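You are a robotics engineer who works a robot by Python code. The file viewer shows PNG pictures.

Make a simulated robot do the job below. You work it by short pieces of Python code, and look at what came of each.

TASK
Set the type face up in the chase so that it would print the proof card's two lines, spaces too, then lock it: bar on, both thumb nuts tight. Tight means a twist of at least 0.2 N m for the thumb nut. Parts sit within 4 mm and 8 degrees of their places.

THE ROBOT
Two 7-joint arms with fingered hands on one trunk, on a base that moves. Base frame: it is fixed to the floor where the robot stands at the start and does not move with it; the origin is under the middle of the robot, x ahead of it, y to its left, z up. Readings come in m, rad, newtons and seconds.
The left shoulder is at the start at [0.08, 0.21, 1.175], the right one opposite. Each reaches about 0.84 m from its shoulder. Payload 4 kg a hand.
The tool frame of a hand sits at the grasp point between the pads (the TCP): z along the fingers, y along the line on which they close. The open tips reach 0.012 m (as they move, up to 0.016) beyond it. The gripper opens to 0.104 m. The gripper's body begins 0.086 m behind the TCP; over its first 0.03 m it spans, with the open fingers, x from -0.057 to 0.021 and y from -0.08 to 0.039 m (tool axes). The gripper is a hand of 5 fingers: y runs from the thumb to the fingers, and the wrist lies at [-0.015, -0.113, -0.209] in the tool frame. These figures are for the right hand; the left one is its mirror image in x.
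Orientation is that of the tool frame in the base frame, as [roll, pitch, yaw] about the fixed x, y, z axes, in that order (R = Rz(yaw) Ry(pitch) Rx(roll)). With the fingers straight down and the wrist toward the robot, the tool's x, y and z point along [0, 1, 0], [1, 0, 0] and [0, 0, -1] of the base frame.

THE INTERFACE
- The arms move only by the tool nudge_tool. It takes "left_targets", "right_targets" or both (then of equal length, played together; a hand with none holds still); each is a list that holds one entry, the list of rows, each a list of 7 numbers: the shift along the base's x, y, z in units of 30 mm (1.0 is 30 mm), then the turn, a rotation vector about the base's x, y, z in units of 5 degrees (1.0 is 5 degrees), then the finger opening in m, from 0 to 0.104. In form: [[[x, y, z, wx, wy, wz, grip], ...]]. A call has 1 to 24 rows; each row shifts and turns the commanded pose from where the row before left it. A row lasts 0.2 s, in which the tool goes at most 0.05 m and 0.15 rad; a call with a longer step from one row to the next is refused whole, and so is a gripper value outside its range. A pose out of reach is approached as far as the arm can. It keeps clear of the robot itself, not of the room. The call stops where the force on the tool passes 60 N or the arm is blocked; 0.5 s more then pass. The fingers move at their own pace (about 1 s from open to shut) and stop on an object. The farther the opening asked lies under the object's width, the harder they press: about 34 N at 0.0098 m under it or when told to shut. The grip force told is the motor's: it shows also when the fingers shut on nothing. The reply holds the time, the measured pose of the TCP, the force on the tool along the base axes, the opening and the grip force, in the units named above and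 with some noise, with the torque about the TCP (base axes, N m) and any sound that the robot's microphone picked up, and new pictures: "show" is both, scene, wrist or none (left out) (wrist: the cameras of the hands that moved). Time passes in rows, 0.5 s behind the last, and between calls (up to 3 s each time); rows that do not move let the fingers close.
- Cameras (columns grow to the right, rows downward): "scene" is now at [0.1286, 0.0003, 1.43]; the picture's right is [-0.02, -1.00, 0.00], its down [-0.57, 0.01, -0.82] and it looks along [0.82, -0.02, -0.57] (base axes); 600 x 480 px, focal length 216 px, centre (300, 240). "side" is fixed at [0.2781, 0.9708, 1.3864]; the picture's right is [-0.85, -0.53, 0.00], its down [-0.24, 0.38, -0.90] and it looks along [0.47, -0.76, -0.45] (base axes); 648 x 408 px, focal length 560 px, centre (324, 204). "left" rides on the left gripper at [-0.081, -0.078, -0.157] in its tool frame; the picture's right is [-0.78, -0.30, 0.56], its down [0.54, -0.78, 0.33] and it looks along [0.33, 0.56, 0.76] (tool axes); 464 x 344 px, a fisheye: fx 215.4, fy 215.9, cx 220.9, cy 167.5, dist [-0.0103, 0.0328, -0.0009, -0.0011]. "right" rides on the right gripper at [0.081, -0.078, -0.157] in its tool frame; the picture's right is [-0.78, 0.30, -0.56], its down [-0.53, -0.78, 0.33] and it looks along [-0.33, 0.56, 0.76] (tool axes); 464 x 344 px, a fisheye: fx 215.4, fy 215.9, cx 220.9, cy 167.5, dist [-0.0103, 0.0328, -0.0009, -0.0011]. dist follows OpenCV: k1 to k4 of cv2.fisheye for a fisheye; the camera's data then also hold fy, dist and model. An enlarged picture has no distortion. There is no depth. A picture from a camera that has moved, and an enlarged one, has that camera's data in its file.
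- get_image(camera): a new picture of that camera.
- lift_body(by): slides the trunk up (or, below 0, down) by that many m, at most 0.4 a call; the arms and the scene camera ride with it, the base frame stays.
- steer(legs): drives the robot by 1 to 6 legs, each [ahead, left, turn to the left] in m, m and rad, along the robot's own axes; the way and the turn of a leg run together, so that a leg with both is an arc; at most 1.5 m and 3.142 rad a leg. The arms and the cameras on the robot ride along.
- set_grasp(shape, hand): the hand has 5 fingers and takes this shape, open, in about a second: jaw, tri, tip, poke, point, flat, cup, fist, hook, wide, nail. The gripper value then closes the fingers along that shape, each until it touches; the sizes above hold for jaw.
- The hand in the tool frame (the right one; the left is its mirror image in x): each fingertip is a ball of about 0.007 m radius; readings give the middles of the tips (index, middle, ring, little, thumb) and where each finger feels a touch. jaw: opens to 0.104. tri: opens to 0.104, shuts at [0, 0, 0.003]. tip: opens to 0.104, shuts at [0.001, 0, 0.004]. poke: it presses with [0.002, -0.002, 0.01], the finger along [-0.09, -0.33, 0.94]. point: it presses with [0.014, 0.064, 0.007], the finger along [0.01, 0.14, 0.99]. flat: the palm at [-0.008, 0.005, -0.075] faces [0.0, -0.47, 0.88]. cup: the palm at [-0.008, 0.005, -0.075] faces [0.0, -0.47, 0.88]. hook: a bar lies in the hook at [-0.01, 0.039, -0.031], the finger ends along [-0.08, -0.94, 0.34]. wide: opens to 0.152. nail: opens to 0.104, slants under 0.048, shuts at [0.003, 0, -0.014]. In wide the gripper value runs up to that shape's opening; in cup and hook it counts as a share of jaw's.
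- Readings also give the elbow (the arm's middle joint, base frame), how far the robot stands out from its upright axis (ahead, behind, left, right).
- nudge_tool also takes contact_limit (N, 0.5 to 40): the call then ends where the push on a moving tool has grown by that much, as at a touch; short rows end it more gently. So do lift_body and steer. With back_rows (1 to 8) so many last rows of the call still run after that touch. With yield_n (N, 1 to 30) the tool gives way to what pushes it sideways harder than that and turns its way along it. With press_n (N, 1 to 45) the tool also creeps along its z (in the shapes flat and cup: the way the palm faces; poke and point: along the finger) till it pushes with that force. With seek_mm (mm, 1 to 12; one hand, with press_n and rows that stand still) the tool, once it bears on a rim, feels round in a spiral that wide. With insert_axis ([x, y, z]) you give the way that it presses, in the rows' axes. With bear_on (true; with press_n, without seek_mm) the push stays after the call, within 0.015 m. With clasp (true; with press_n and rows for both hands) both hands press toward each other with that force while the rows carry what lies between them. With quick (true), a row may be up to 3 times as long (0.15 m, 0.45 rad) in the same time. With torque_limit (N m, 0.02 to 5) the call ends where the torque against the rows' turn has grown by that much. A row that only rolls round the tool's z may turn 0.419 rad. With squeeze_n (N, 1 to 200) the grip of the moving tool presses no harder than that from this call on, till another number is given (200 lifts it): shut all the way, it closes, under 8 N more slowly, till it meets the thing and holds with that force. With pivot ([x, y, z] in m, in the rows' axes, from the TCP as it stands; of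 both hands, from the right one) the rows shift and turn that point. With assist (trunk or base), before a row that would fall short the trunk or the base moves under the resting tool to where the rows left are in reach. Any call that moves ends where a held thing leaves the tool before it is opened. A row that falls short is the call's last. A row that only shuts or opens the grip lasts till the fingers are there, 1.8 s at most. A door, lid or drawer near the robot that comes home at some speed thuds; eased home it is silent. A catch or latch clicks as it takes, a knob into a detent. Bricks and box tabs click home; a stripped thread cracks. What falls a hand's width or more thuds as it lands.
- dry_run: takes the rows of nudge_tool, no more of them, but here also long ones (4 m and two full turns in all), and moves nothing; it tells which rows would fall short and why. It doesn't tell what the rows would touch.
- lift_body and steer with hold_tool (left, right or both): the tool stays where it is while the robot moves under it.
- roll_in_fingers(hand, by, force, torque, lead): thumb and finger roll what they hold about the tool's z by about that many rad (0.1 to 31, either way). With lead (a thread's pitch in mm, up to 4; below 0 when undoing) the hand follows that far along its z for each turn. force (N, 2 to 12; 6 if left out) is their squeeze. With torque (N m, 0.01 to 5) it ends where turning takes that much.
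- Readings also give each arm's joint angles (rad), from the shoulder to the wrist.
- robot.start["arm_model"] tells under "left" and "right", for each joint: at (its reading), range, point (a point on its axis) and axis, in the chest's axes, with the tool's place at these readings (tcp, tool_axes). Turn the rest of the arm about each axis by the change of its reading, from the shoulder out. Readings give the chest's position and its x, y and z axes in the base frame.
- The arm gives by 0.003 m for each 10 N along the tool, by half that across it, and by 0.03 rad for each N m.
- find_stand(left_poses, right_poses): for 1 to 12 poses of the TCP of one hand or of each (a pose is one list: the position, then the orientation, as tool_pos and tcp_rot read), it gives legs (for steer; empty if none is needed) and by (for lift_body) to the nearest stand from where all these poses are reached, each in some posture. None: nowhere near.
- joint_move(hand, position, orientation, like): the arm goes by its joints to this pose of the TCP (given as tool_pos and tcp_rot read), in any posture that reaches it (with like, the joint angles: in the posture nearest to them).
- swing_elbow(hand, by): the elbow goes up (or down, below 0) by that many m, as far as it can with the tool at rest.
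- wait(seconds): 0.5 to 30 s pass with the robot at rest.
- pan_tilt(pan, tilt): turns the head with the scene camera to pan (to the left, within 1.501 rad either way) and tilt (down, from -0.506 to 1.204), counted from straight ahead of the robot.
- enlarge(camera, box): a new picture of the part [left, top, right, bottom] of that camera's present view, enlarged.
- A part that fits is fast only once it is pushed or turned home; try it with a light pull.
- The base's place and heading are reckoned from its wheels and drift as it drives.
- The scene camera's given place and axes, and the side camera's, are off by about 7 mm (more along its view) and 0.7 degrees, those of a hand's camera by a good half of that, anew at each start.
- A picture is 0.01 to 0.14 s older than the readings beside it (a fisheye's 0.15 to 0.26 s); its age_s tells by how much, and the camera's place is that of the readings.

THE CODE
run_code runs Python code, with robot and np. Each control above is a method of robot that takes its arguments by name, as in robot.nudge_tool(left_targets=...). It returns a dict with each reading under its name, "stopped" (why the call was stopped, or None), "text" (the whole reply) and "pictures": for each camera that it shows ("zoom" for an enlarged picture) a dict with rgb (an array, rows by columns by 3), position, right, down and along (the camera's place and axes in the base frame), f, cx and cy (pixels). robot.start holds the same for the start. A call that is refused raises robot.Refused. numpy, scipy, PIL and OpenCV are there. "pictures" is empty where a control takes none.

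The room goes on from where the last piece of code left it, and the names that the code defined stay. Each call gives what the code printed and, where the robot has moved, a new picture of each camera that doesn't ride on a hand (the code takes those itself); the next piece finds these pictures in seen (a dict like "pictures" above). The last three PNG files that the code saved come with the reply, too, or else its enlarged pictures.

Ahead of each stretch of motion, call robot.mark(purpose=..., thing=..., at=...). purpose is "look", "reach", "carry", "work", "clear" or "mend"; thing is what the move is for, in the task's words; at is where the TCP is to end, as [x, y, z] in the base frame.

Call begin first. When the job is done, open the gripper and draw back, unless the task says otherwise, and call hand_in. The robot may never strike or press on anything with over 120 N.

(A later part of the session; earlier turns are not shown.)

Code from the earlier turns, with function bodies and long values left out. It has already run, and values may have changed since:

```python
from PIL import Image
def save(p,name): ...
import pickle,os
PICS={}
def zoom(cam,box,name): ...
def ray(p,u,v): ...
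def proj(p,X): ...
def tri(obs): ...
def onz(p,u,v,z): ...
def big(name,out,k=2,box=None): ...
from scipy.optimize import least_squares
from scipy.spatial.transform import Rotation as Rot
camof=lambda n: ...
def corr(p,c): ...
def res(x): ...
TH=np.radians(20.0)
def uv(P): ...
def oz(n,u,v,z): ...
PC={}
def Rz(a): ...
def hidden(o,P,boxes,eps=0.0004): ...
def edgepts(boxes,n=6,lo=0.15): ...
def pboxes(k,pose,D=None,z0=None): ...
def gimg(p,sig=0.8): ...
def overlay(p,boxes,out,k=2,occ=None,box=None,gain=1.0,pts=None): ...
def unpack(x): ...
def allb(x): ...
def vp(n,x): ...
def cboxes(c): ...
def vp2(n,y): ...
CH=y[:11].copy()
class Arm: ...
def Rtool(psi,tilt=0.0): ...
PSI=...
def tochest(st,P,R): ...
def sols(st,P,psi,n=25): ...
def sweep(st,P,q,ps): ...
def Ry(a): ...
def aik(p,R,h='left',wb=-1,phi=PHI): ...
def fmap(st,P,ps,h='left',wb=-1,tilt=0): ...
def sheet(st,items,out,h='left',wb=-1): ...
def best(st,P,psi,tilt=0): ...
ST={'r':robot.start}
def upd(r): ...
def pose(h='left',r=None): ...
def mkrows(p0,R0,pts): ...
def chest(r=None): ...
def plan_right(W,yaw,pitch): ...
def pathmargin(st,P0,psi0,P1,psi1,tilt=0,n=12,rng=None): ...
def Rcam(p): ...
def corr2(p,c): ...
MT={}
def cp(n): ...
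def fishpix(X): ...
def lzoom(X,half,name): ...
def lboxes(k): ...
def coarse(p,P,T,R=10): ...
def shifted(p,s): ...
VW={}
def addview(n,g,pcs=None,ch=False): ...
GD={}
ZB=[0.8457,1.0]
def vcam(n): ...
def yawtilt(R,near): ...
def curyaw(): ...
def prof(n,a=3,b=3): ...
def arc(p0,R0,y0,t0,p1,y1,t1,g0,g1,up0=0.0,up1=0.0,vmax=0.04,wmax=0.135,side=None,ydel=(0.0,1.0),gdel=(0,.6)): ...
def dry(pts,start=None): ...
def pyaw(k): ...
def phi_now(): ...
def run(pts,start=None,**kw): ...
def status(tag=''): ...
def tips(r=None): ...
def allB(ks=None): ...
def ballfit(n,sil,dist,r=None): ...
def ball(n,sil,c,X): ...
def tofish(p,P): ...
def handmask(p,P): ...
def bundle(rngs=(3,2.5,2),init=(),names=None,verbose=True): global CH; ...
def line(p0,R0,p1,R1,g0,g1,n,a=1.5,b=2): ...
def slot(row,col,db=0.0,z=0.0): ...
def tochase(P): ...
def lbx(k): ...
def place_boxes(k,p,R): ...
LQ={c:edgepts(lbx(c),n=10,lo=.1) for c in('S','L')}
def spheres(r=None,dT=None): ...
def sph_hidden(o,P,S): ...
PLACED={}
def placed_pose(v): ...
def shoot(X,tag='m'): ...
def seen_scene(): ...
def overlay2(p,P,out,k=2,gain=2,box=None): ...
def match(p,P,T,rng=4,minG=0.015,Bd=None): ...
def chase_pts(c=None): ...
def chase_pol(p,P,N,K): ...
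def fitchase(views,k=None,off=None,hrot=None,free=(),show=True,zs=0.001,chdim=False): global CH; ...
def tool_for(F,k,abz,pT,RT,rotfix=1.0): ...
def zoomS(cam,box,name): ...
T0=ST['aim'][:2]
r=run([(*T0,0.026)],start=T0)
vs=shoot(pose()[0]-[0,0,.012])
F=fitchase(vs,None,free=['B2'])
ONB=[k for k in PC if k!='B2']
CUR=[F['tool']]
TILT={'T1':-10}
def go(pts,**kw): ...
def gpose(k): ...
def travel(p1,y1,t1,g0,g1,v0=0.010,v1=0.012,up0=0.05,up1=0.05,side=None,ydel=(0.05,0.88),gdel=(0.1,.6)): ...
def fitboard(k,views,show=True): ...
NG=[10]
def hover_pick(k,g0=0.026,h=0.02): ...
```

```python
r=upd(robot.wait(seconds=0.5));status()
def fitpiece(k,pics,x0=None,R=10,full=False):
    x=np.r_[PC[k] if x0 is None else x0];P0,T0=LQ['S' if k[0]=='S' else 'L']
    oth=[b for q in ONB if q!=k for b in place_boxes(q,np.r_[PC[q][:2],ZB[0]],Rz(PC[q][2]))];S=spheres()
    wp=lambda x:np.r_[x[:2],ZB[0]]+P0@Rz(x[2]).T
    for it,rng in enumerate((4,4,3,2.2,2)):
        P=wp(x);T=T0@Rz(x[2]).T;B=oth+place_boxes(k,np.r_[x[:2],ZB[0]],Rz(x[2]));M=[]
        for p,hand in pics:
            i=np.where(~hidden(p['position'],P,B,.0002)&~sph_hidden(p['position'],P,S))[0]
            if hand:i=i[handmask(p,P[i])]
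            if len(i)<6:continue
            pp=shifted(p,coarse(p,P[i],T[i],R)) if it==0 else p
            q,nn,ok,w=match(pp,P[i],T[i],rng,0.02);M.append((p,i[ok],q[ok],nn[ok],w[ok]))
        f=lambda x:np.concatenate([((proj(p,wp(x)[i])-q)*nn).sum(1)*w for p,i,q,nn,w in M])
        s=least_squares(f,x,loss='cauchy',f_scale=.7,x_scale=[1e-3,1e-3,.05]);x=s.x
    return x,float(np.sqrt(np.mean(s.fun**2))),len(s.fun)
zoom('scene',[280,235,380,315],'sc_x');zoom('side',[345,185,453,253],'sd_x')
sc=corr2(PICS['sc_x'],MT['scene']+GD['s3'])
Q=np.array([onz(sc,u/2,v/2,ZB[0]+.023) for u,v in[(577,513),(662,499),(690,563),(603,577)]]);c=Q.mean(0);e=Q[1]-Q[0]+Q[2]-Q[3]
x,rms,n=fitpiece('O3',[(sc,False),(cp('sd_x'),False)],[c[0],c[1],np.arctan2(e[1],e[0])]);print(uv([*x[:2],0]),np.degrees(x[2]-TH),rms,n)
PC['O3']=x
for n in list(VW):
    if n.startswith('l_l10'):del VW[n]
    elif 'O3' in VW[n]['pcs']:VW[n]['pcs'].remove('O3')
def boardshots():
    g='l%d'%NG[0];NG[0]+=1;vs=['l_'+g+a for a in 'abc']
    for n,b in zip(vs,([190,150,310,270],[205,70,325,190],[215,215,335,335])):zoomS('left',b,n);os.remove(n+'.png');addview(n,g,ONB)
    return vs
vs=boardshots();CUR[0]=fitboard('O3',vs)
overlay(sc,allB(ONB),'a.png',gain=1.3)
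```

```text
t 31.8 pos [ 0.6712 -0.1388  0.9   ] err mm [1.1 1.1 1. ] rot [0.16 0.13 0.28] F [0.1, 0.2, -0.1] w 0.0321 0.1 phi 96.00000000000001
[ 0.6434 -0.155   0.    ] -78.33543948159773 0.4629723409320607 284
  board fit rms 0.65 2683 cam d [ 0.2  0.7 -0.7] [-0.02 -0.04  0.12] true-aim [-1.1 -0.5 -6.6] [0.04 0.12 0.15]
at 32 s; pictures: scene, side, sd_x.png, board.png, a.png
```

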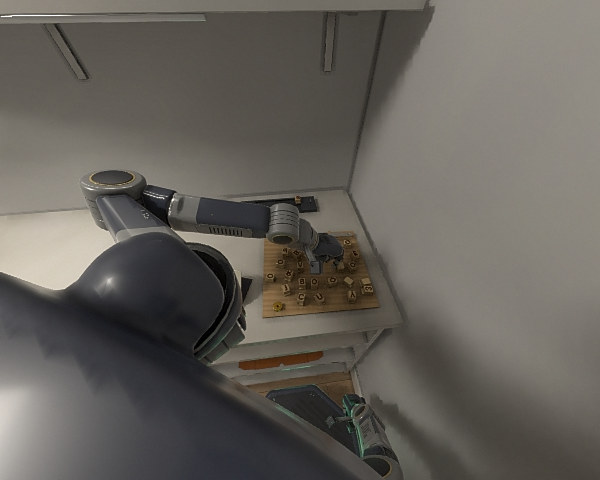

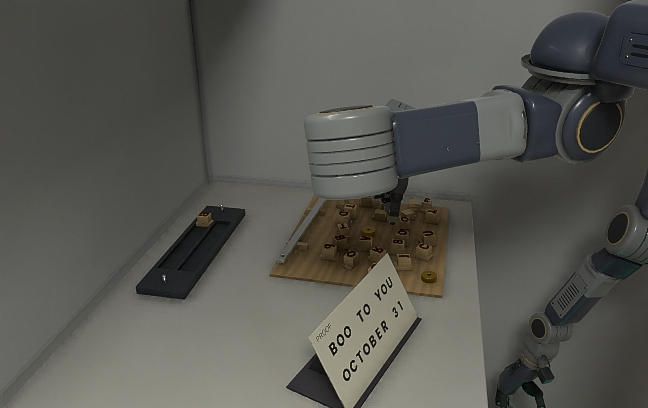

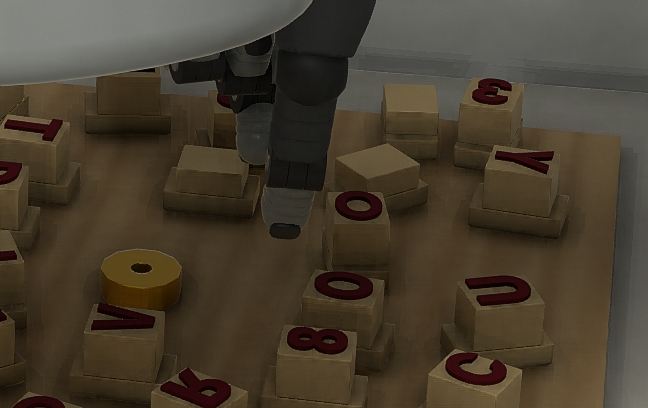

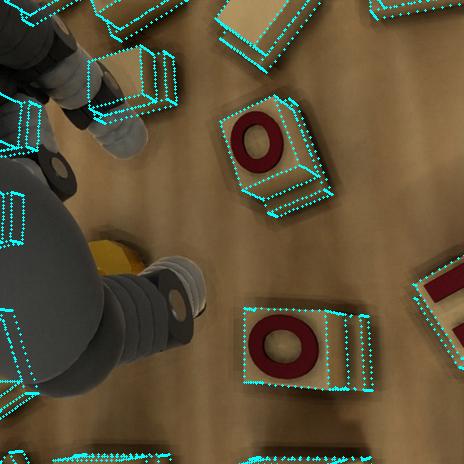

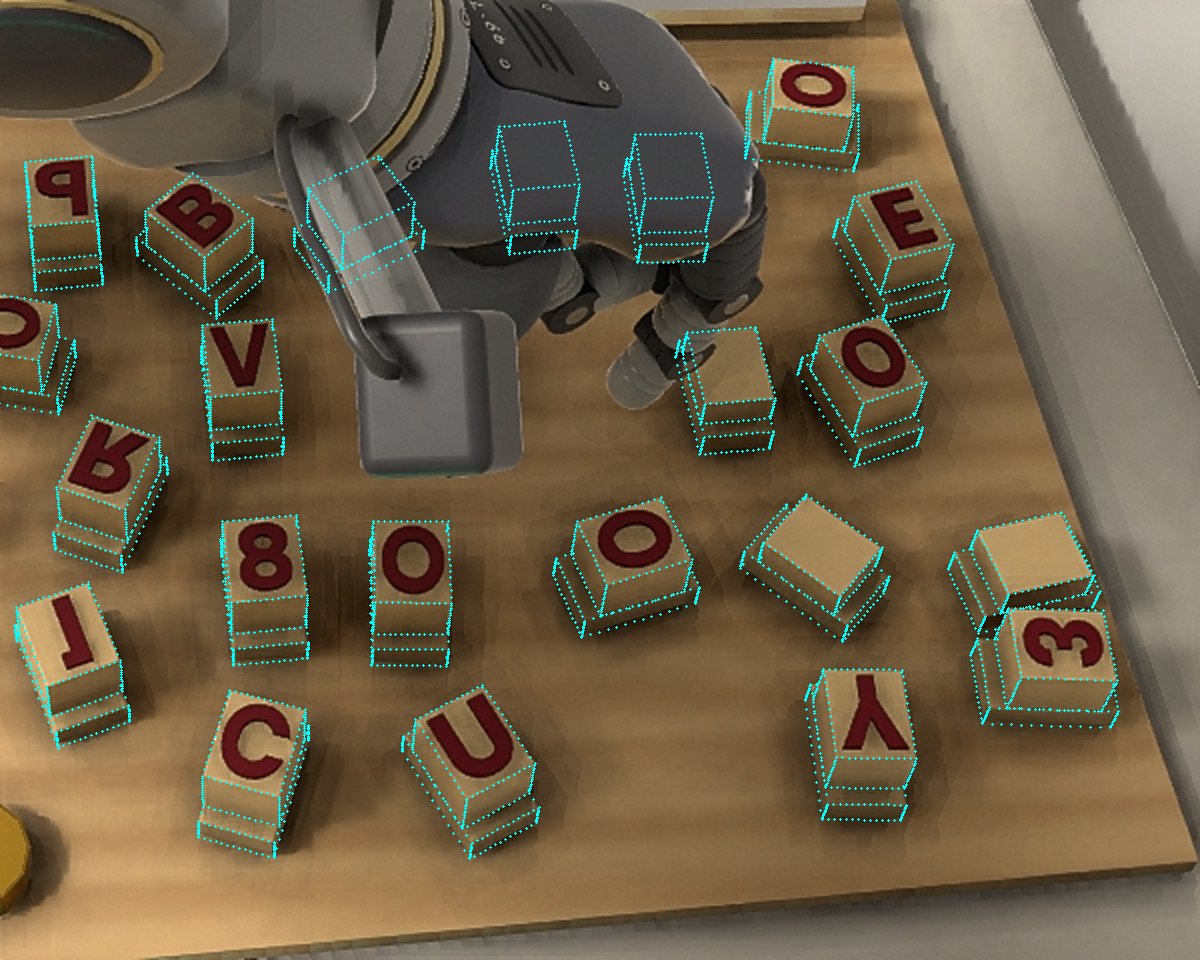

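```python
def fspheres(w,ci=None,ct=None):
    S=[];ci=np.array([0.0,w/2+.0066,.004]) if ci is None else np.array(ci);ct=np.array([0,-w/2-.008,.003]) if ct is None else np.array(ct)
    for c,d,r_,xs,no,ss in((ci,np.array([0,.45,-.89]),.007,(0,),.0072,(-.004,0,.003)),(ct,np.array([0,-.5,-.87]),.0077,(-.0018,.0018),.0083,(-.005,0,.004))):
        do=np.array([0,-d[2]*np.sign(d[1]),abs(d[1])])
        for s in np.arange(0,.018,.003):
            for x_ in xs:S.append((c+d*s+[x_,0,0],r_+s*.06))
        for s in ss:
            for x_ in(-.003,.003):S.append((c+d*s+do*no+[x_,0,0],.0012))
    return np.array([s[0] for s in S]),np.array([s[1] for s in S])
def boxdist(Cc,rr,B):
    return min(float((np.linalg.norm(np.maximum(np.abs((Cc-c)@R)-h,0),axis=1)-rr).min()) for c,R,h in B)
def pieceB(q):
    B=place_boxes(q,np.r_[PC[q][:2],ZB[0]],Rz(PC[q][2]))
    if q[0]!='S':B.append((np.r_[PC[q][:2],ZB[0]+.024],Rz(PC[q][2]),np.array([.009,.007,.001])))
    return B
def room(k,w,dy=0,onb=None):
    p,R=gpose(k);Cc,rr=fspheres(w);Cc=p+(Cc+[0,dy,0])@R.T
    return sorted((round(boxdist(Cc,rr,pieceB(q))*1000,1),q) for q in (onb or ONB) if q!=k)[:2]
PSI['O3']=-78
for k in PSI:
    if k in ONB:print(k,room(k,0.029),end='; ')
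```

```text
B1 [(2.5, 'P'), (9.0, 'V')]; T1 [(2.9, 'B1'), (7.4, 'D')]; T2 [(18.0, 'S1'), (19.1, 'O1')]; O1 [(13.0, 'T2'), (21.9, 'E')]; E [(3.8, 'O1'), (12.3, 'O2')]; O5 [(15.7, 'R'), (16.5, 'V')]; O3 [(4.0, 'S2'), (11.1, 'O4')]; S1 [(9.0, 'S2'), (13.6, 'T2')]; O2 [(10.0, 'E'), (11.7, 'S1')]; S2 [(10.8, '3'), (11.4, 'O3')]; S3 [(5.8, 'S2'), (7.5, '3')]; 3 [(6.8, 'Y'), (11.6, 'S3')]; R [(3.4, '1'), (6.1, 'V')]; O4 [(5.3, 'U'), (18.0, '8')]; Y [(3.3, 'S2'), (25.0, '3')]; O6 [(10.4, 'R'), (20.2, '1')]; 1 [(7.9, 'R'), (16.4, 'C')]; C [(4.6, '8'), (14.5, 'O4')]; U [(5.7, 'O4'), (19.9, '8')];
at 32 s; pictures: none, as the robot has not moved
```

```python
OPEN=0.029;ROWS={0:['B2'],1:[]};HELD={}
def nm(k): return 'type '+k[0] if k[0]!='S' else 'space'
def grasp(k,sq=8):
    p0,R0=CUR[0];p1,R1=gpose(k);z=np.array([0,0,1.]);h=p0[2]-p1[2];pts=[]
    if np.linalg.norm((p1-p0)[:2])>0.003:
        pts=line(p0,R0,p1+z*min(h,.018),R1,OPEN,OPEN,max(2,int(np.linalg.norm((p1-p0)[:2])/.012)+1),1.5,1.5);h=min(h,.018)
    pts+=[(p1+z*h*a,R1,OPEN) for a in(.66,.25,.03,0)]+[(p1,R1,0.0)]
    robot.mark(purpose='reach',thing=nm(k),at=p1.tolist());r=go(pts,squeeze_n=sq);status('grasp');print('  touch',r.get('left_touch'))
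    ok=0.013<r['left_gripper_width']<0.0225 and r['left_gripper_force']>sq*.6
    tl=np.radians(TILT.get(k,0))
    HELD.update(k=k,off=R1.T@(np.r_[PC[k][:2],ZB[0]+.0005]-p1)+[0,-.0003,0],hrot=np.array([0,-tl,0]))
    return ok
def chase2w(abz): return np.array([CH[0],CH[1],CH[3]-CH[9]])+Rz(CH[2])@np.array(abz)
def btarget(row):
    c=len(ROWS[row]);nom=-0.0823+0.018*c
    return (min(PLACED[ROWS[row][-1]][1]+0.018,nom+0.0003)-0.0001) if c else nom-0.0002
def arow(row): return (1 if row==0 else -1)*0.0183
def bfree(row): return PLACED[ROWS[row][-1]][1]+0.018 if ROWS[row] else -0.0822
def measure(show=True):
    k=HELD['k'];vs=shoot(CUR[0][0]-[0,0,.012]);fr=[ROWS[r_][-1] for r_ in(0,1) if ROWS[r_] and abs(PLACED[ROWS[r_][-1]][1]-tochase(CUR[0][0])[1])<.045]
    F=fitchase(vs,k,HELD['off'],HELD['hrot'],free=fr,show=show);print('  true-aim',np.round((F['tool'][0]-CUR[0][0])*1000,1))
    for n in vs:os.remove(n+'.png')
    CUR[0]=F['tool'];HELD['F']=F;return F
def carry(k,row,gap=0.003,zh=0.0105):
    tl=np.radians(TILT.get(k,0));R1=Rtool(CH[2],tl);a=arow(row);b=bfree(row)+gap;T=lambda db,z:chase2w([a,b+db,z])-R1@HELD['off']
    pts=travel(T(.007,zh+.018),CH[2],tl,0,0,v0=0.012,v1=0,up0=.05,up1=.03,ydel=(0.1,.9))
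    pts+=[(T(.003,zh+.008),R1,0),(T(.0006,zh+.002),R1,0),(T(.0001,zh+.0003),R1,0),(T(0,zh),R1,0)]
    d=dry(pts,CUR[0])
    if not d.startswith('every'):print(d);return None
    robot.mark(purpose='carry',thing=nm(k),at=T(-gap,0).tolist());r=go(pts);status('carried')
    if k in ONB:ONB.remove(k)
    if r['stopped'] or r['left_gripper_width']<.012:return None
    return measure()
ok=grasp('O3')
if ok:F=carry('O3',0)
```

```text
grasp t 34.7 pos [ 0.6449 -0.1573  0.879 ] err mm [ 1.1 -0.8 -0. ] rot [ 0.15  0.36 -0.21] F [0.2, 0.6, -0.7] w 0.0192 8.2 phi 96.00000000000001
  touch [[-0.0001, 0.0107, 0.0043], None, None, None, [0.0001, -0.0104, 0.0036]]
carried t 39.3 pos [ 1.0309 -0.0714  0.8914] err mm [0.4 0.4 0.3] rot [-0.36  0.15 -0.25] F [0.1, 1.1, 0.2] w 0.0188 8.2 phi 100.0
  fit rms 0.37 tool d [-0.1  0.2  0.1] [ 0.1  -0.09  0.11] px [ 0.3 -0.1 -0.3 -0. ] 
  held O3 abz [ 20.05 -61.02  10.18] rot [-0.2  0.9 -0.8] in tool [-0.1  0.2 22.3] [ 1.  -0.1  0.6] 
  set B2 [ 18.23 -81.78  -0.  ] [ 0.3 -0.4  0.8] 
  true-aim [ 0.3 -0.7 -1.2]
at 39 s; pictures: scene, side, fit.png
```

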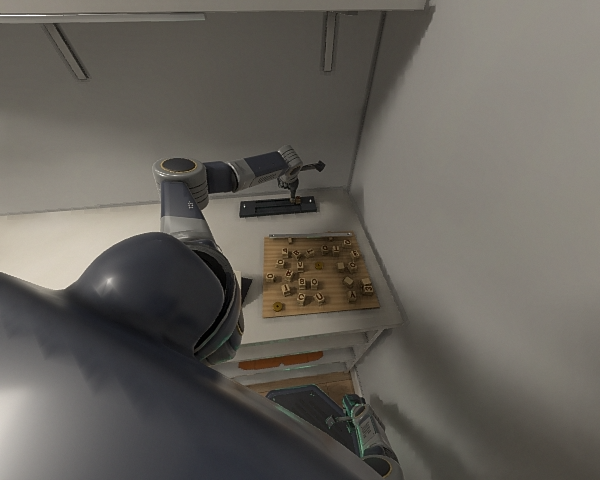

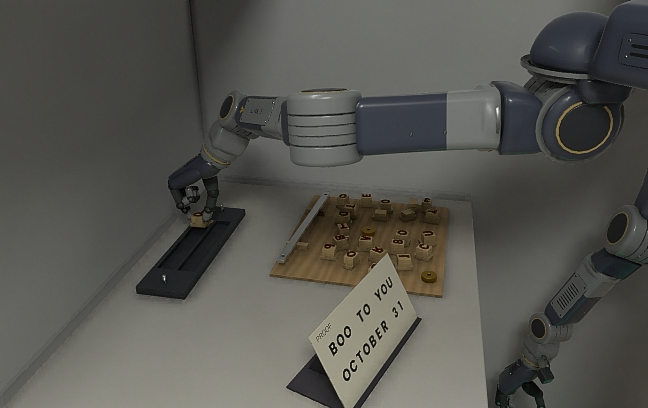

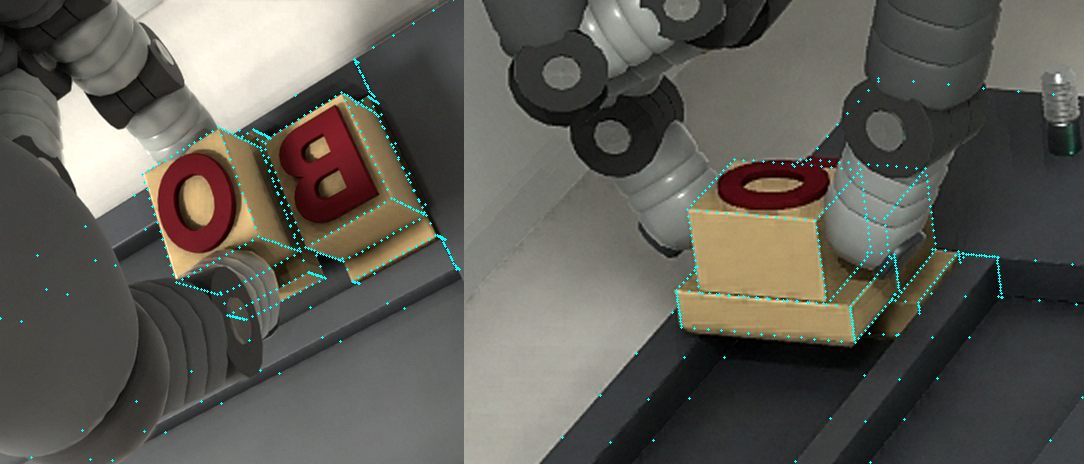

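```python
def insert(row,zend=0.0006,bt=None,bin_=None):
    k=HELD['k'];F=HELD['F'];T0=F['tool'];a=arow(row);bf=bfree(row);bt=btarget(row) if bt is None else bt;b1=bf+0.0013 if bin_ is None else bin_
    way=[(a,b1+.0002,0.0092),(a,b1,0.0070),(a,b1-.0002,max(0.0048,zend+.001)),(a,(b1+bt)/2-.0003,(0.0048+zend)/2),(a,bt,zend+.0002),(a,bt,zend)]
    pts=[(*tool_for(F,k,w,*T0,rotfix=.8),0) for w in way]
    r=go(pts,contact_limit=5);status('in');HELD['off']=F['x'][10:13];HELD['hrot']=F['x'][13:16]
    return r
r=insert(0);F=measure()
```

```text
in t 40.7 pos [ 1.0287 -0.0746  0.882 ] err mm [-0.   0.9  1.7] rot [-0.01  0.23  0.  ] F [-0.1, -0.7, 0.4] w 0.0184 8.0 phi 100.0
  fit rms 0.34 tool d [-1.  -0.6  0.7] [-0.04 -0.24  0.11] px [ 0.2 -0.   0.   0.1] 
  held O3 abz [ 18.43 -63.41   1.43] rot [1.5 0.4 0.9] in tool [ 0.6  0.  23. ] [ 1.2  1.3 -0.4] 
  set B2 [ 18.21 -82.39   0.9 ] [-0.6 -1.3 -1. ] 
  true-aim [0.3 0.1 1.5]
at 41 s; pictures: scene, side, fit.png
```

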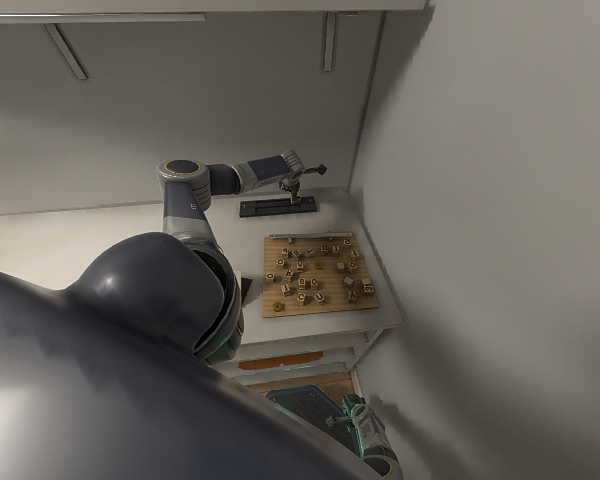

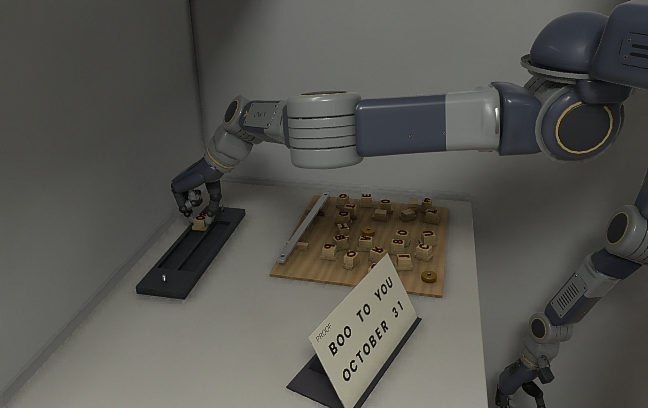

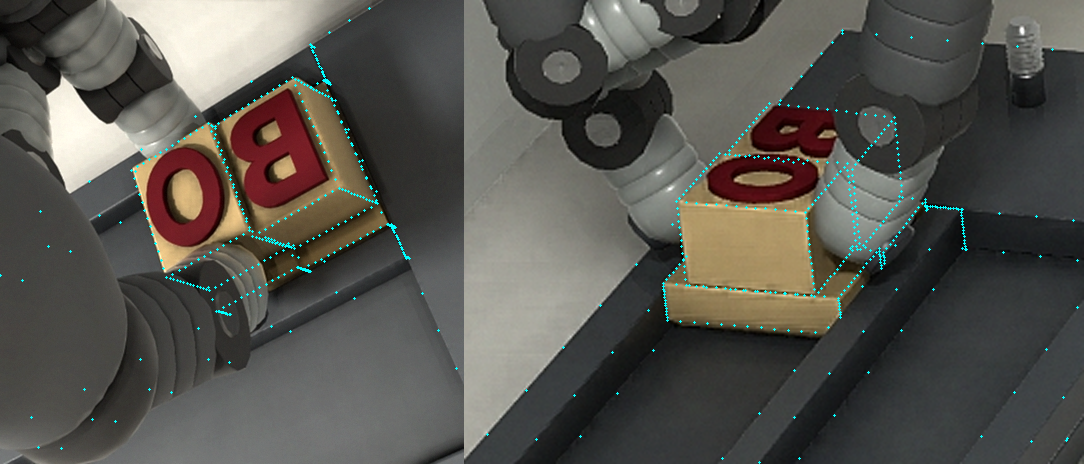

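```python
REL=0.0255
def release_and_hover(row,k,h=0.019,shift=0.0,side=None):
    pts=[]
    if HELD.get('k'):
        kk=HELD['k'];T0=ST['aim'][:2];CUR[0]=T0
        PLACED[kk]=np.array([arow(row),max(btarget(row),-.0822),0,0,0,0]);ROWS[row].append(kk);HELD['k']=None
        robot.mark(purpose='clear',thing=nm(kk),at=(T0[0]+[0,0,.02]).tolist())
        go([(*T0,REL)])
    p1,R1=gpose(k);z=np.array([0,0,1.]);tl=np.radians(TILT.get(k,0))
    pts=travel(p1+z*(h+.012),pyaw(k),tl,REL,REL,v0=.012,v1=0,up1=0.025,side=side)
    pts=[(p,R,REL if i<3 else OPEN) for i,(p,R,g) in enumerate(pts)]+[(p1+z*(h+d),R1,OPEN) for d in(.003,.0004,0)]
    d=dry(pts,CUR[0])
    if not d.startswith('every'):print(k,d);return False
    robot.mark(purpose='reach',thing=nm(k),at=p1.tolist());r=go(pts);status('hover '+k)
    return look_pick(k) and not r['stopped']
def look_pick(k):
    vs=boardshots();T=fitboard(k,vs);CUR[0]=T
    p=cp(vs[0]);pT,RT=PICS[vs[0]]['tool'];D=T[1]@RT.T;q=dict(p);q['position']=T[0]+D@(p['position']-pT)
    for a in('right','down','along'):q[a]=D@p[a]
    x,rms,n=fitpiece(k,[(q,True)],R=6);d=x-PC[k]
    print('  piece',k,'moved mm',np.round(d[:2]*1000,1),round(np.degrees(d[2]),1),'rms',round(rms,2),n)
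    return np.linalg.norm(d[:2])<0.001 and abs(d[2])<0.05 and rms<0.9 and n>45
def checkset(show='set.png',which=None):
    fr=which or [ROWS[r_][-1] for r_ in(0,1) if ROWS[r_]];X=placed_pose(PLACED[fr[0]])[0]+[0,0,.012]
    u,v=proj(cp('sd0'),X);a=zoom('side',[int(u-54),int(v-36),int(u+54),int(v+32)],'sd_s')
    u,v=proj(corr2(seen_scene(),MT['scene']),X);b=zoom('scene',[int(u-50),int(v-40),int(u+50),int(v+40)],'sc_s')
    os.remove('sd_s.png');os.remove('sc_s.png')
    g=lambda im:np.clip(im*1.6,0,255).astype(np.uint8)
    Image.fromarray(np.hstack([g(a['rgb'][40:360,100:560]),g(b['rgb'][80:400,60:540])])).save(show)
def grasp(k,sq=8,dz=0.0):
    p0,R0=CUR[0];p1,R1=gpose(k);z=np.array([0,0,1.]);p1=p1+z*dz;h=p0[2]-p1[2];pts=[]
    if np.linalg.norm((p1-p0)[:2])>0.003:
        pts=line(p0,R0,p1+z*min(h,.018),R1,OPEN,OPEN,max(2,int(np.linalg.norm((p1-p0)[:2])/.012)+1),1.5,1.5);h=min(h,.018)
    pts+=[(p1+z*h*a,R1,OPEN) for a in(.68,.22,.02)]+[(p1,R1,OPEN),(p1,R1,0.0)]
    robot.mark(purpose='reach',thing=nm(k),at=p1.tolist());r=go(pts,squeeze_n=sq);status('grasp');tc=r.get('left_touch');print('  touch',tc)
    ok=0.013<r['left_gripper_width']<0.0225 and r['left_gripper_force']>sq*.6 and tc is not None and tc[0] is not None and tc[4] is not None
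    tl=np.radians(TILT.get(k,0));off=R1.T@(np.r_[PC[k][:2],ZB[0]+.0006]-p1)
    ft=np.array(r['left_fingertips']);off[1]=(ft[0,1]+ft[4,1])/2+0.0008
    HELD.update(k=k,off=off,hrot=np.array([0,-tl,0]));print('  off',np.round(off*1000,1))
    return ok
if release_and_hover(0,'O4'):
    checkset()
    if grasp('O4'):F=carry('O4',0)
```

```text
hover O4 t 45.8 pos [ 0.6457 -0.1011  0.8998] err mm [0.9 0.1 1.8] rot [-0.03  0.14  0.12] F [-0.3, -0.1, -0.8] w 0.0285 0.1 phi 100.0
  board fit rms 0.57 1280 cam d [0.6 0.2 0.7] [0.06 0.05 0.08] true-aim [0.4 0.3 2.1] [0.09 0.22 0.17]
  piece O4 moved mm [ 0. -0.] -1.4 rms 0.37 127
grasp t 47.9 pos [ 0.645  -0.1021  0.879 ] err mm [ 0.6 -1.1 -0. ] rot [-0.15  0.12  0.12] F [-0.1, 0.9, 0.4] w 0.0181 7.7 phi 100.0
  touch [[-0.0009, 0.0099, 0.0045], None, None, None, [0.0001, -0.0124, 0.0026]]
  off [-0.5 -1.  23.1]
carried t 52.1 pos [ 1.0307 -0.0554  0.8895] err mm [ 1.2 -0.6 -1.5] rot [-0.22 -0.06 -0.43] F [-0.4, -1.0, 0.4] w 0.0173 8.0 phi 100.0
  fit rms 0.32 tool d [ 1.   0.2 -1.1] [ 0.06 -0.1   0.08] px [ 0.2 -0.1 -0.2  0.1] 
  held O4 abz [ 18.68 -44.34   9.59] rot [-1.1 -0.3 -1.8] in tool [-0.5 -1.2 22.1] [-0.1 -1.   1.4] 
  set O3 [ 18.48 -63.69  -0.65] [0.5 0.7 1.2] 
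  true-aim [ 0.7 -0.6 -1.9]
at 52 s; pictures: scene, side, board.png, set.png, fit.png
```

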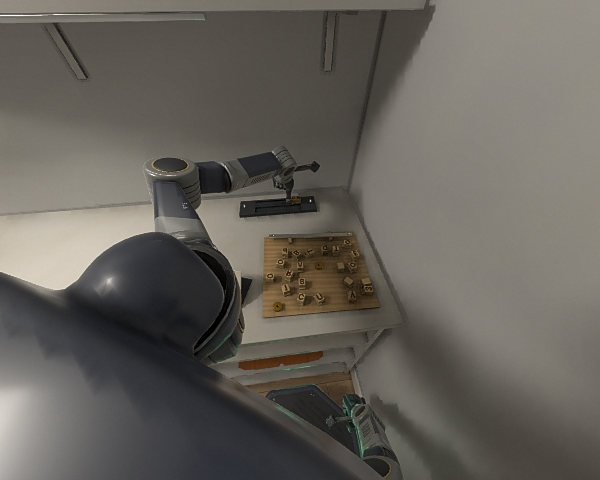

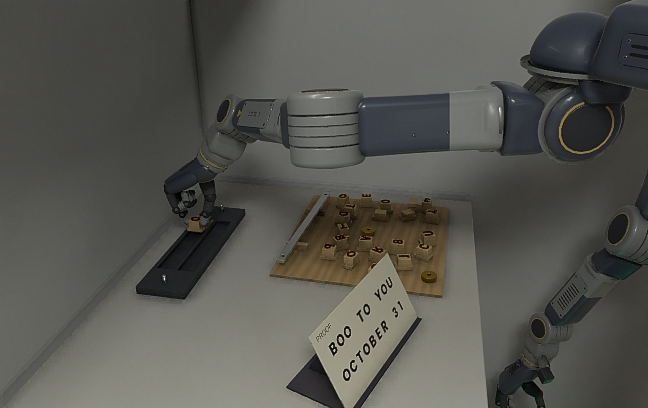

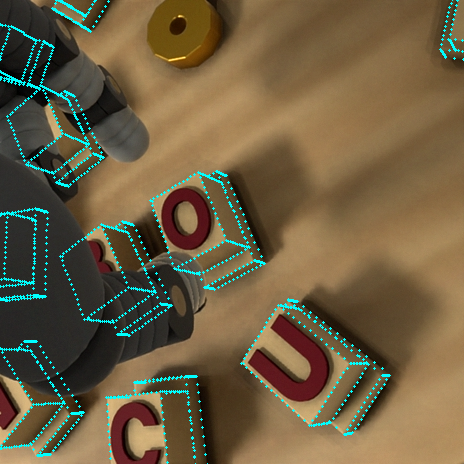

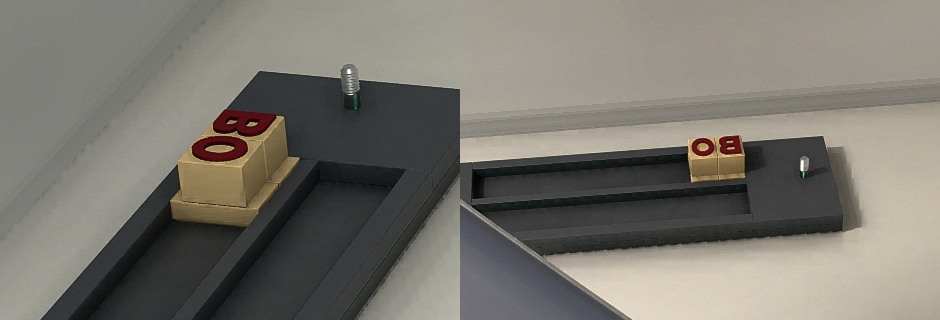

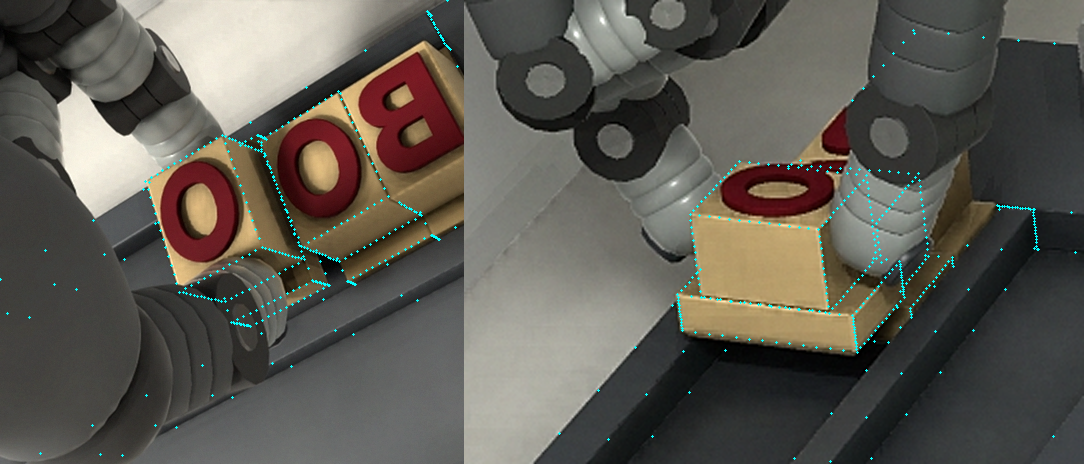

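```python
import inspect
src_fix=None
_old_measure=measure
def measure(show=True):
    k=HELD['k'];vs=shoot(CUR[0][0]-[0,0,.012]);fr=[ROWS[r_][-1] for r_ in(0,1) if ROWS[r_] and abs(PLACED[ROWS[r_][-1]][1]-tochase(CUR[0][0])[1])<.045]
    for f in fr:PLACED[f][2:]=0
    F=fitchase(vs,k,HELD['off'],HELD['hrot'],free=fr,show=show);print('  true-aim',np.round((F['tool'][0]-CUR[0][0])*1000,1))
    for f in fr:   # slide the neighbour along the hand camera's ray onto the floor
        v=PLACED[f];d=v[:3]+[0,0,.02]-tochase(F['cams'][vs[0]]['position']);F['raw_'+f]=v.copy()
        if abs(v[2])<.0015:v[:3]-=d*v[2]/d[2];v[4:]=0
    for n in vs:os.remove(n+'.png')
    CUR[0]=F['tool'];HELD['F']=F;return F
PLACED['O3'][1]=-0.0640;PLACED['O3'][2]=0
r=insert(0)
if not r['stopped'] and release_and_hover(0,'S1'):
    checkset()
    if grasp('S1',dz=-0.0003):F=carry('S1',0,zh=0.0125)
```

```text
in t 54.3 pos [ 1.0294 -0.0558  0.8817] err mm [-1.1  1.1  1.6] rot [-0.19  0.02 -0.03] F [-0.2, -0.2, -0.3] w 0.0167 7.6 phi 104.0
hover S1 t 59.3 pos [ 0.6955 -0.1898  0.8949] err mm [-0.5  1.   1.4] rot [-0.36  0.15  0.39] F [0.2, -0.8, 0.0] w 0.0291 0.0 phi 100.0
  board fit rms 0.69 1983 cam d [ 0.1 -1.5 -0.9] [ 0.21 -0.    0.12] true-aim [-1.1 -0.6  1.2] [0.05 0.12 0.27]
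  piece S1 moved mm [-0.1  0.2] -1.3 rms 0.4 136
grasp t 61.9 pos [ 0.6966 -0.1896  0.8748] err mm [0.4 1.6 0.6] rot [-0.32  0.05 -0.24] F [-0.2, -0.1, 0.9] w 0.0176 8.3 phi 100.0
  touch [[-0.0009, 0.0102, 0.0049], None, None, None, [-0.0006, -0.0121, 0.0031]]
  off [-0.5 -0.9 18.3]
carried t 66.0 pos [ 1.0316 -0.0341  0.8881] err mm [ 1.3  2.5 -0.1] rot [-0.2   0.21  0.09] F [-0.5, -0.8, -0.1] w 0.017 7.6 phi 104.0
  fit rms 0.34 tool d [ 1.  -0.9 -1.3] [-0.04 -0.18  0.06] px [ 0.1 -0.  -0.   0.1] 
  held S1 abz [ 19.26 -24.97  10.9 ] rot [-1.  -0.2 -0.3] in tool [-2.4 -0.8 18.6] [-0.2 -0.9  0.4] 
  set O4 [ 18.03 -44.86  -0.53] [1.5 0.7 1.3] 
  true-aim [ 0.1  2.3 -1.3]
at 66 s; pictures: scene, side, board.png, set.png, fit.png
```

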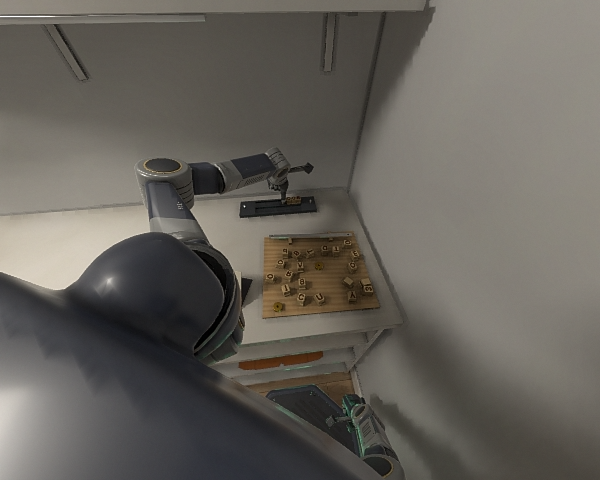

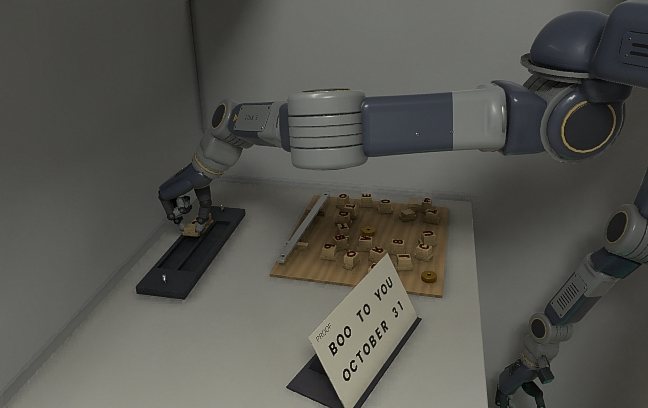

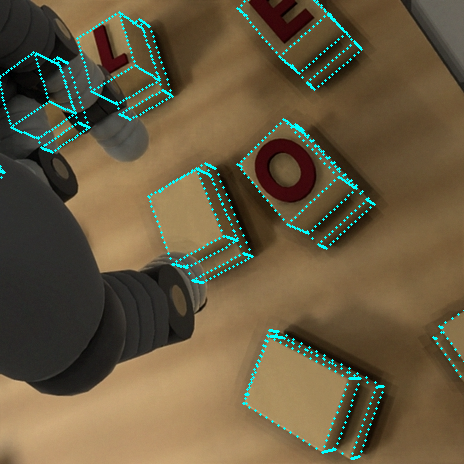

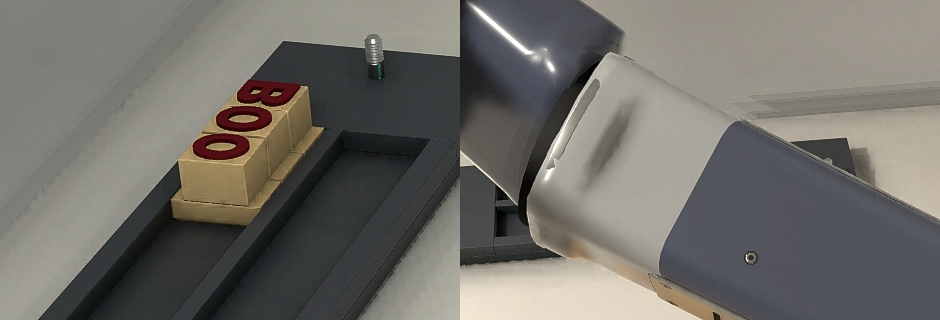

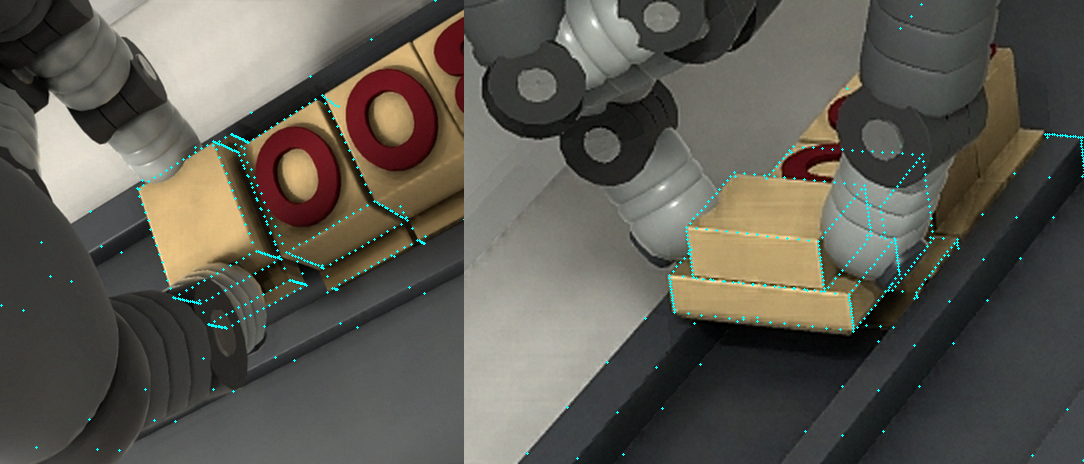

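```python
def nominal(row): return -0.0823+0.018*len(ROWS[row])
def btarget(row): return nominal(row)+0.0002
def insert(row,zend=0.0006,over=0.0009,bin_=None):
    k=HELD['k'];F=HELD['F'];T0=F['tool'];a=arow(row);bf=bfree(row);bt=min(btarget(row),bf)-over;b1=bf+0.0010 if bin_ is None else bin_
    zm=max(0.0045,zend+.0005)
    way=[(a,b1+.0002,0.0092),(a,b1,0.0068),(a,b1-.0002,zm),(a,(b1+bt)/2-.0005,(zm+zend)/2),(a,bt,zend+.0002),(a,bt,zend)]
    pts=[(*tool_for(F,k,w,*T0,rotfix=.8),0) for w in way];pts.append(pts[-1])
    r=go(pts,contact_limit=5);status('in');HELD['off']=F['x'][10:13];HELD['hrot']=F['x'][13:16]
    return r
r=insert(0,zend=0.0025)
F=measure('fit0.png')
```

```text
in t 67.6 pos [ 1.0301 -0.0372  0.8794] err mm [0.2 1.2 0.9] rot [-0.32 -0.02 -0.2 ] F [-0.6, 1.9, 0.9] w 0.0169 8.2 phi 104.0
  fit rms 0.29 tool d [ 0.2 -0.4  0.1] [-0.04 -0.11  0.11] px [ 0.  -0.  -0.   0.1] 
  held S1 abz [ 18.52 -27.94   2.31] rot [1.7 0.1 0.4] in tool [-1.3 -0.8 18.9] [ 0.1  1.3 -0.3] 
  set O4 [ 18.4  -46.35   0.14] [ 0.1  0.5 -0.6] 
  true-aim [0.1 0.1 0.1]
at 68 s; pictures: scene, side, fit0.png
```

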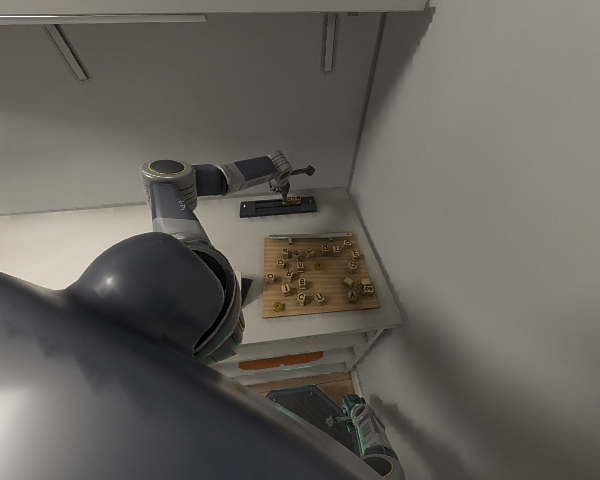

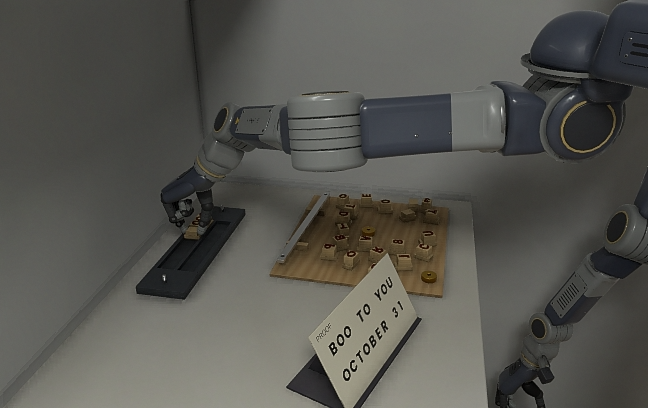

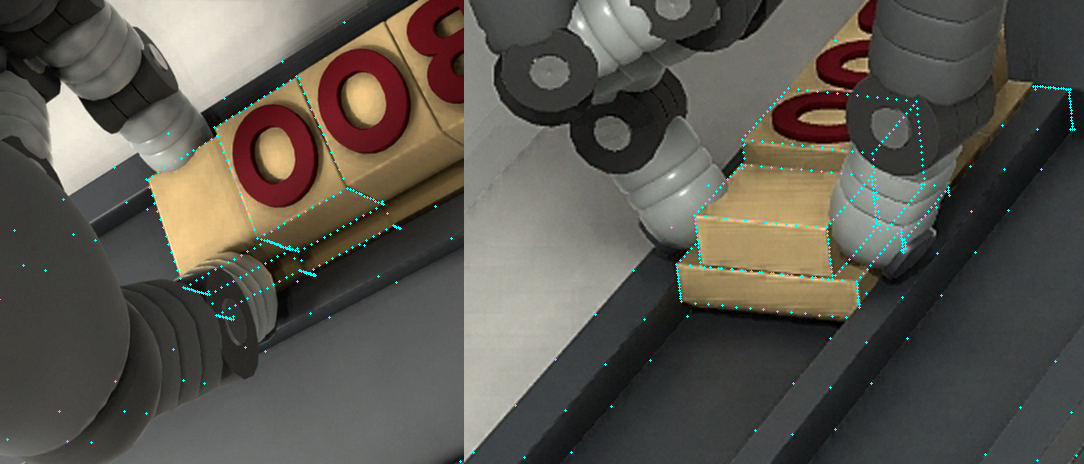

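```python
if release_and_hover(0,'T1'):
    checkset();print(ST['r']['left_joint angles'])
```

```text
hover T1 t 77.4 pos [ 0.7532 -0.1039  0.8988] err mm [0.1 0.  0.9] rot [-0.21 -0.08 -0.06] F [-0.5, 0.8, -0.9] w 0.026 0.1 phi 112.0
  board fit rms 0.57 1229 cam d [ 0.7  0.9 -0.1] [0.02 0.05 0.03] true-aim [ 1.4 -0.4  0.1] [-0.22  0.05 -0.06]
  piece T1 moved mm [0.1 0.1] -0.4 rms 0.48 115
[0.585, 1.684, -1.981, 1.326, 1.827, -1.864, -2.8]
at 77 s; pictures: scene, side, board.png, set.png
```

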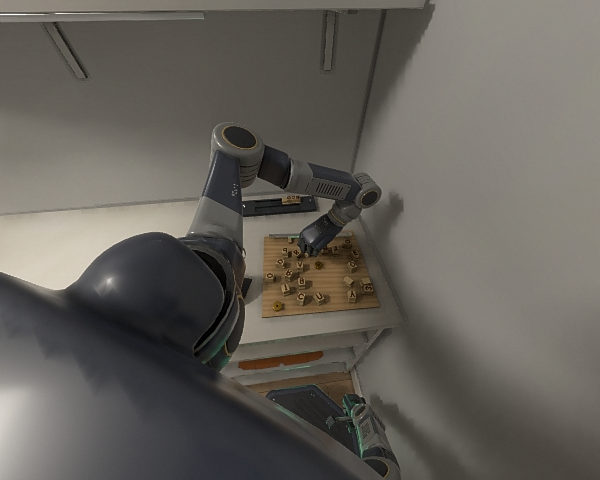

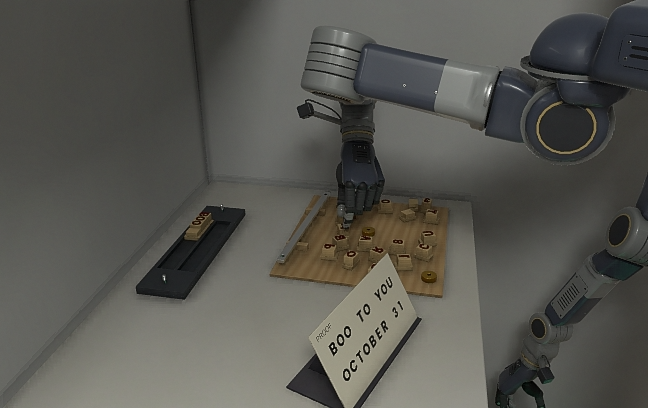

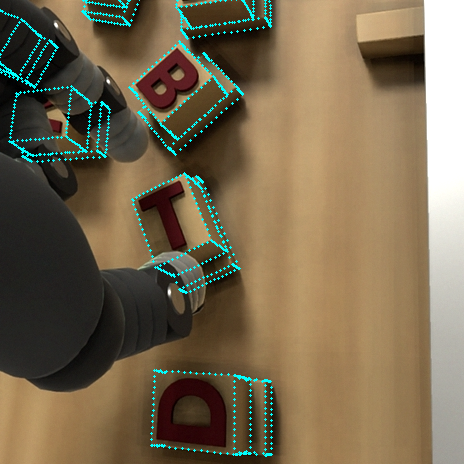

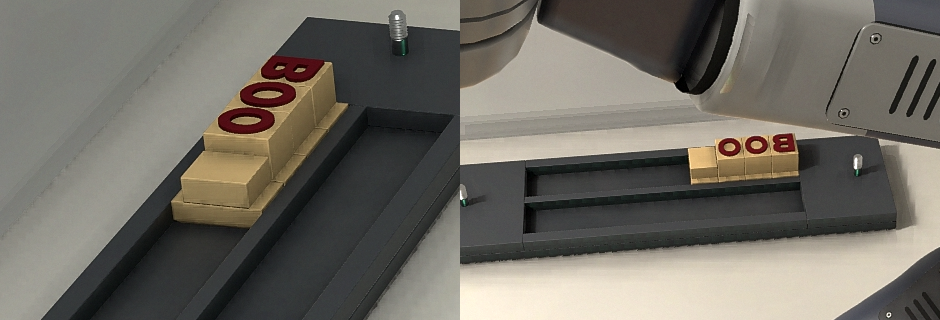

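```python
def grasp(k,sq=8,dz=0.0):
    ft=np.array(ST['r']['left_fingertips']);my=(ft[0,1]+ft[4,1])/2+0.0004;print('  tips',ft[[0,4]].tolist())
    p0,R0=CUR[0];p1,R1=gpose(k);z=np.array([0,0,1.]);p1=p1+z*dz-R1[:,1]*(my+0.0012);h=p0[2]-p1[2];pts=[]
    if np.linalg.norm((p1-p0)[:2])>0.003:
        pts=line(p0,R0,p1+z*min(h,.018),R1,OPEN,OPEN,max(2,int(np.linalg.norm((p1-p0)[:2])/.012)+1),1.5,1.5);h=min(h,.018)
    pts+=[(p1+z*h*a,R1,OPEN) for a in(.72,.24,.02)]+[(p1,R1,OPEN),(p1,R1,0.0)]
    robot.mark(purpose='reach',thing=nm(k),at=p1.tolist());r=go(pts,squeeze_n=sq);status('grasp');tc=r.get('left_touch');print('  touch',tc)
    ok=0.013<r['left_gripper_width']<0.0225 and r['left_gripper_force']>sq*.6 and tc is not None and tc[0] is not None and tc[4] is not None
    tl=np.radians(TILT.get(k,0));off=R1.T@(np.r_[PC[k][:2],ZB[0]+(.0003 if k[0]=='S' else .0013)]-p1)
    ft=np.array(r['left_fingertips']);off[1]=(ft[0,1]+ft[4,1])/2+0.0008
    HELD.update(k=k,off=off,hrot=np.array([0,-tl,0]));print('  off',np.round(off*1000,1))
    return ok
if grasp('T1'):F=carry('T1',0,zh=0.0125)
```

```text
tips [[0.0001, 0.022, 0.0034], [-0.0001, -0.023, 0.0033]]
grasp t 79.5 pos [ 0.7521 -0.1046  0.8807] err mm [-1.5 -0.3  1.8] rot [ 0.2  -0.   -0.11] F [0.6, -0.5, 0.2] w 0.0175 8.1 phi 112.0
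  touch [[0.0004, 0.0099, 0.0042], None, None, None, [-0.0002, -0.0123, 0.0033]]
  off [ 2.7 -0.3 22.1]
left hand would fall short: row 16 (row 16: the arm would meet the robot's body; short by 0.017 m and 0.279 rad; another posture of the arm reaches the last pose; with assist the robot looks for a place from which the rows are in reach) (20 of 40 rows)
at 79 s; pictures: scene, side
```

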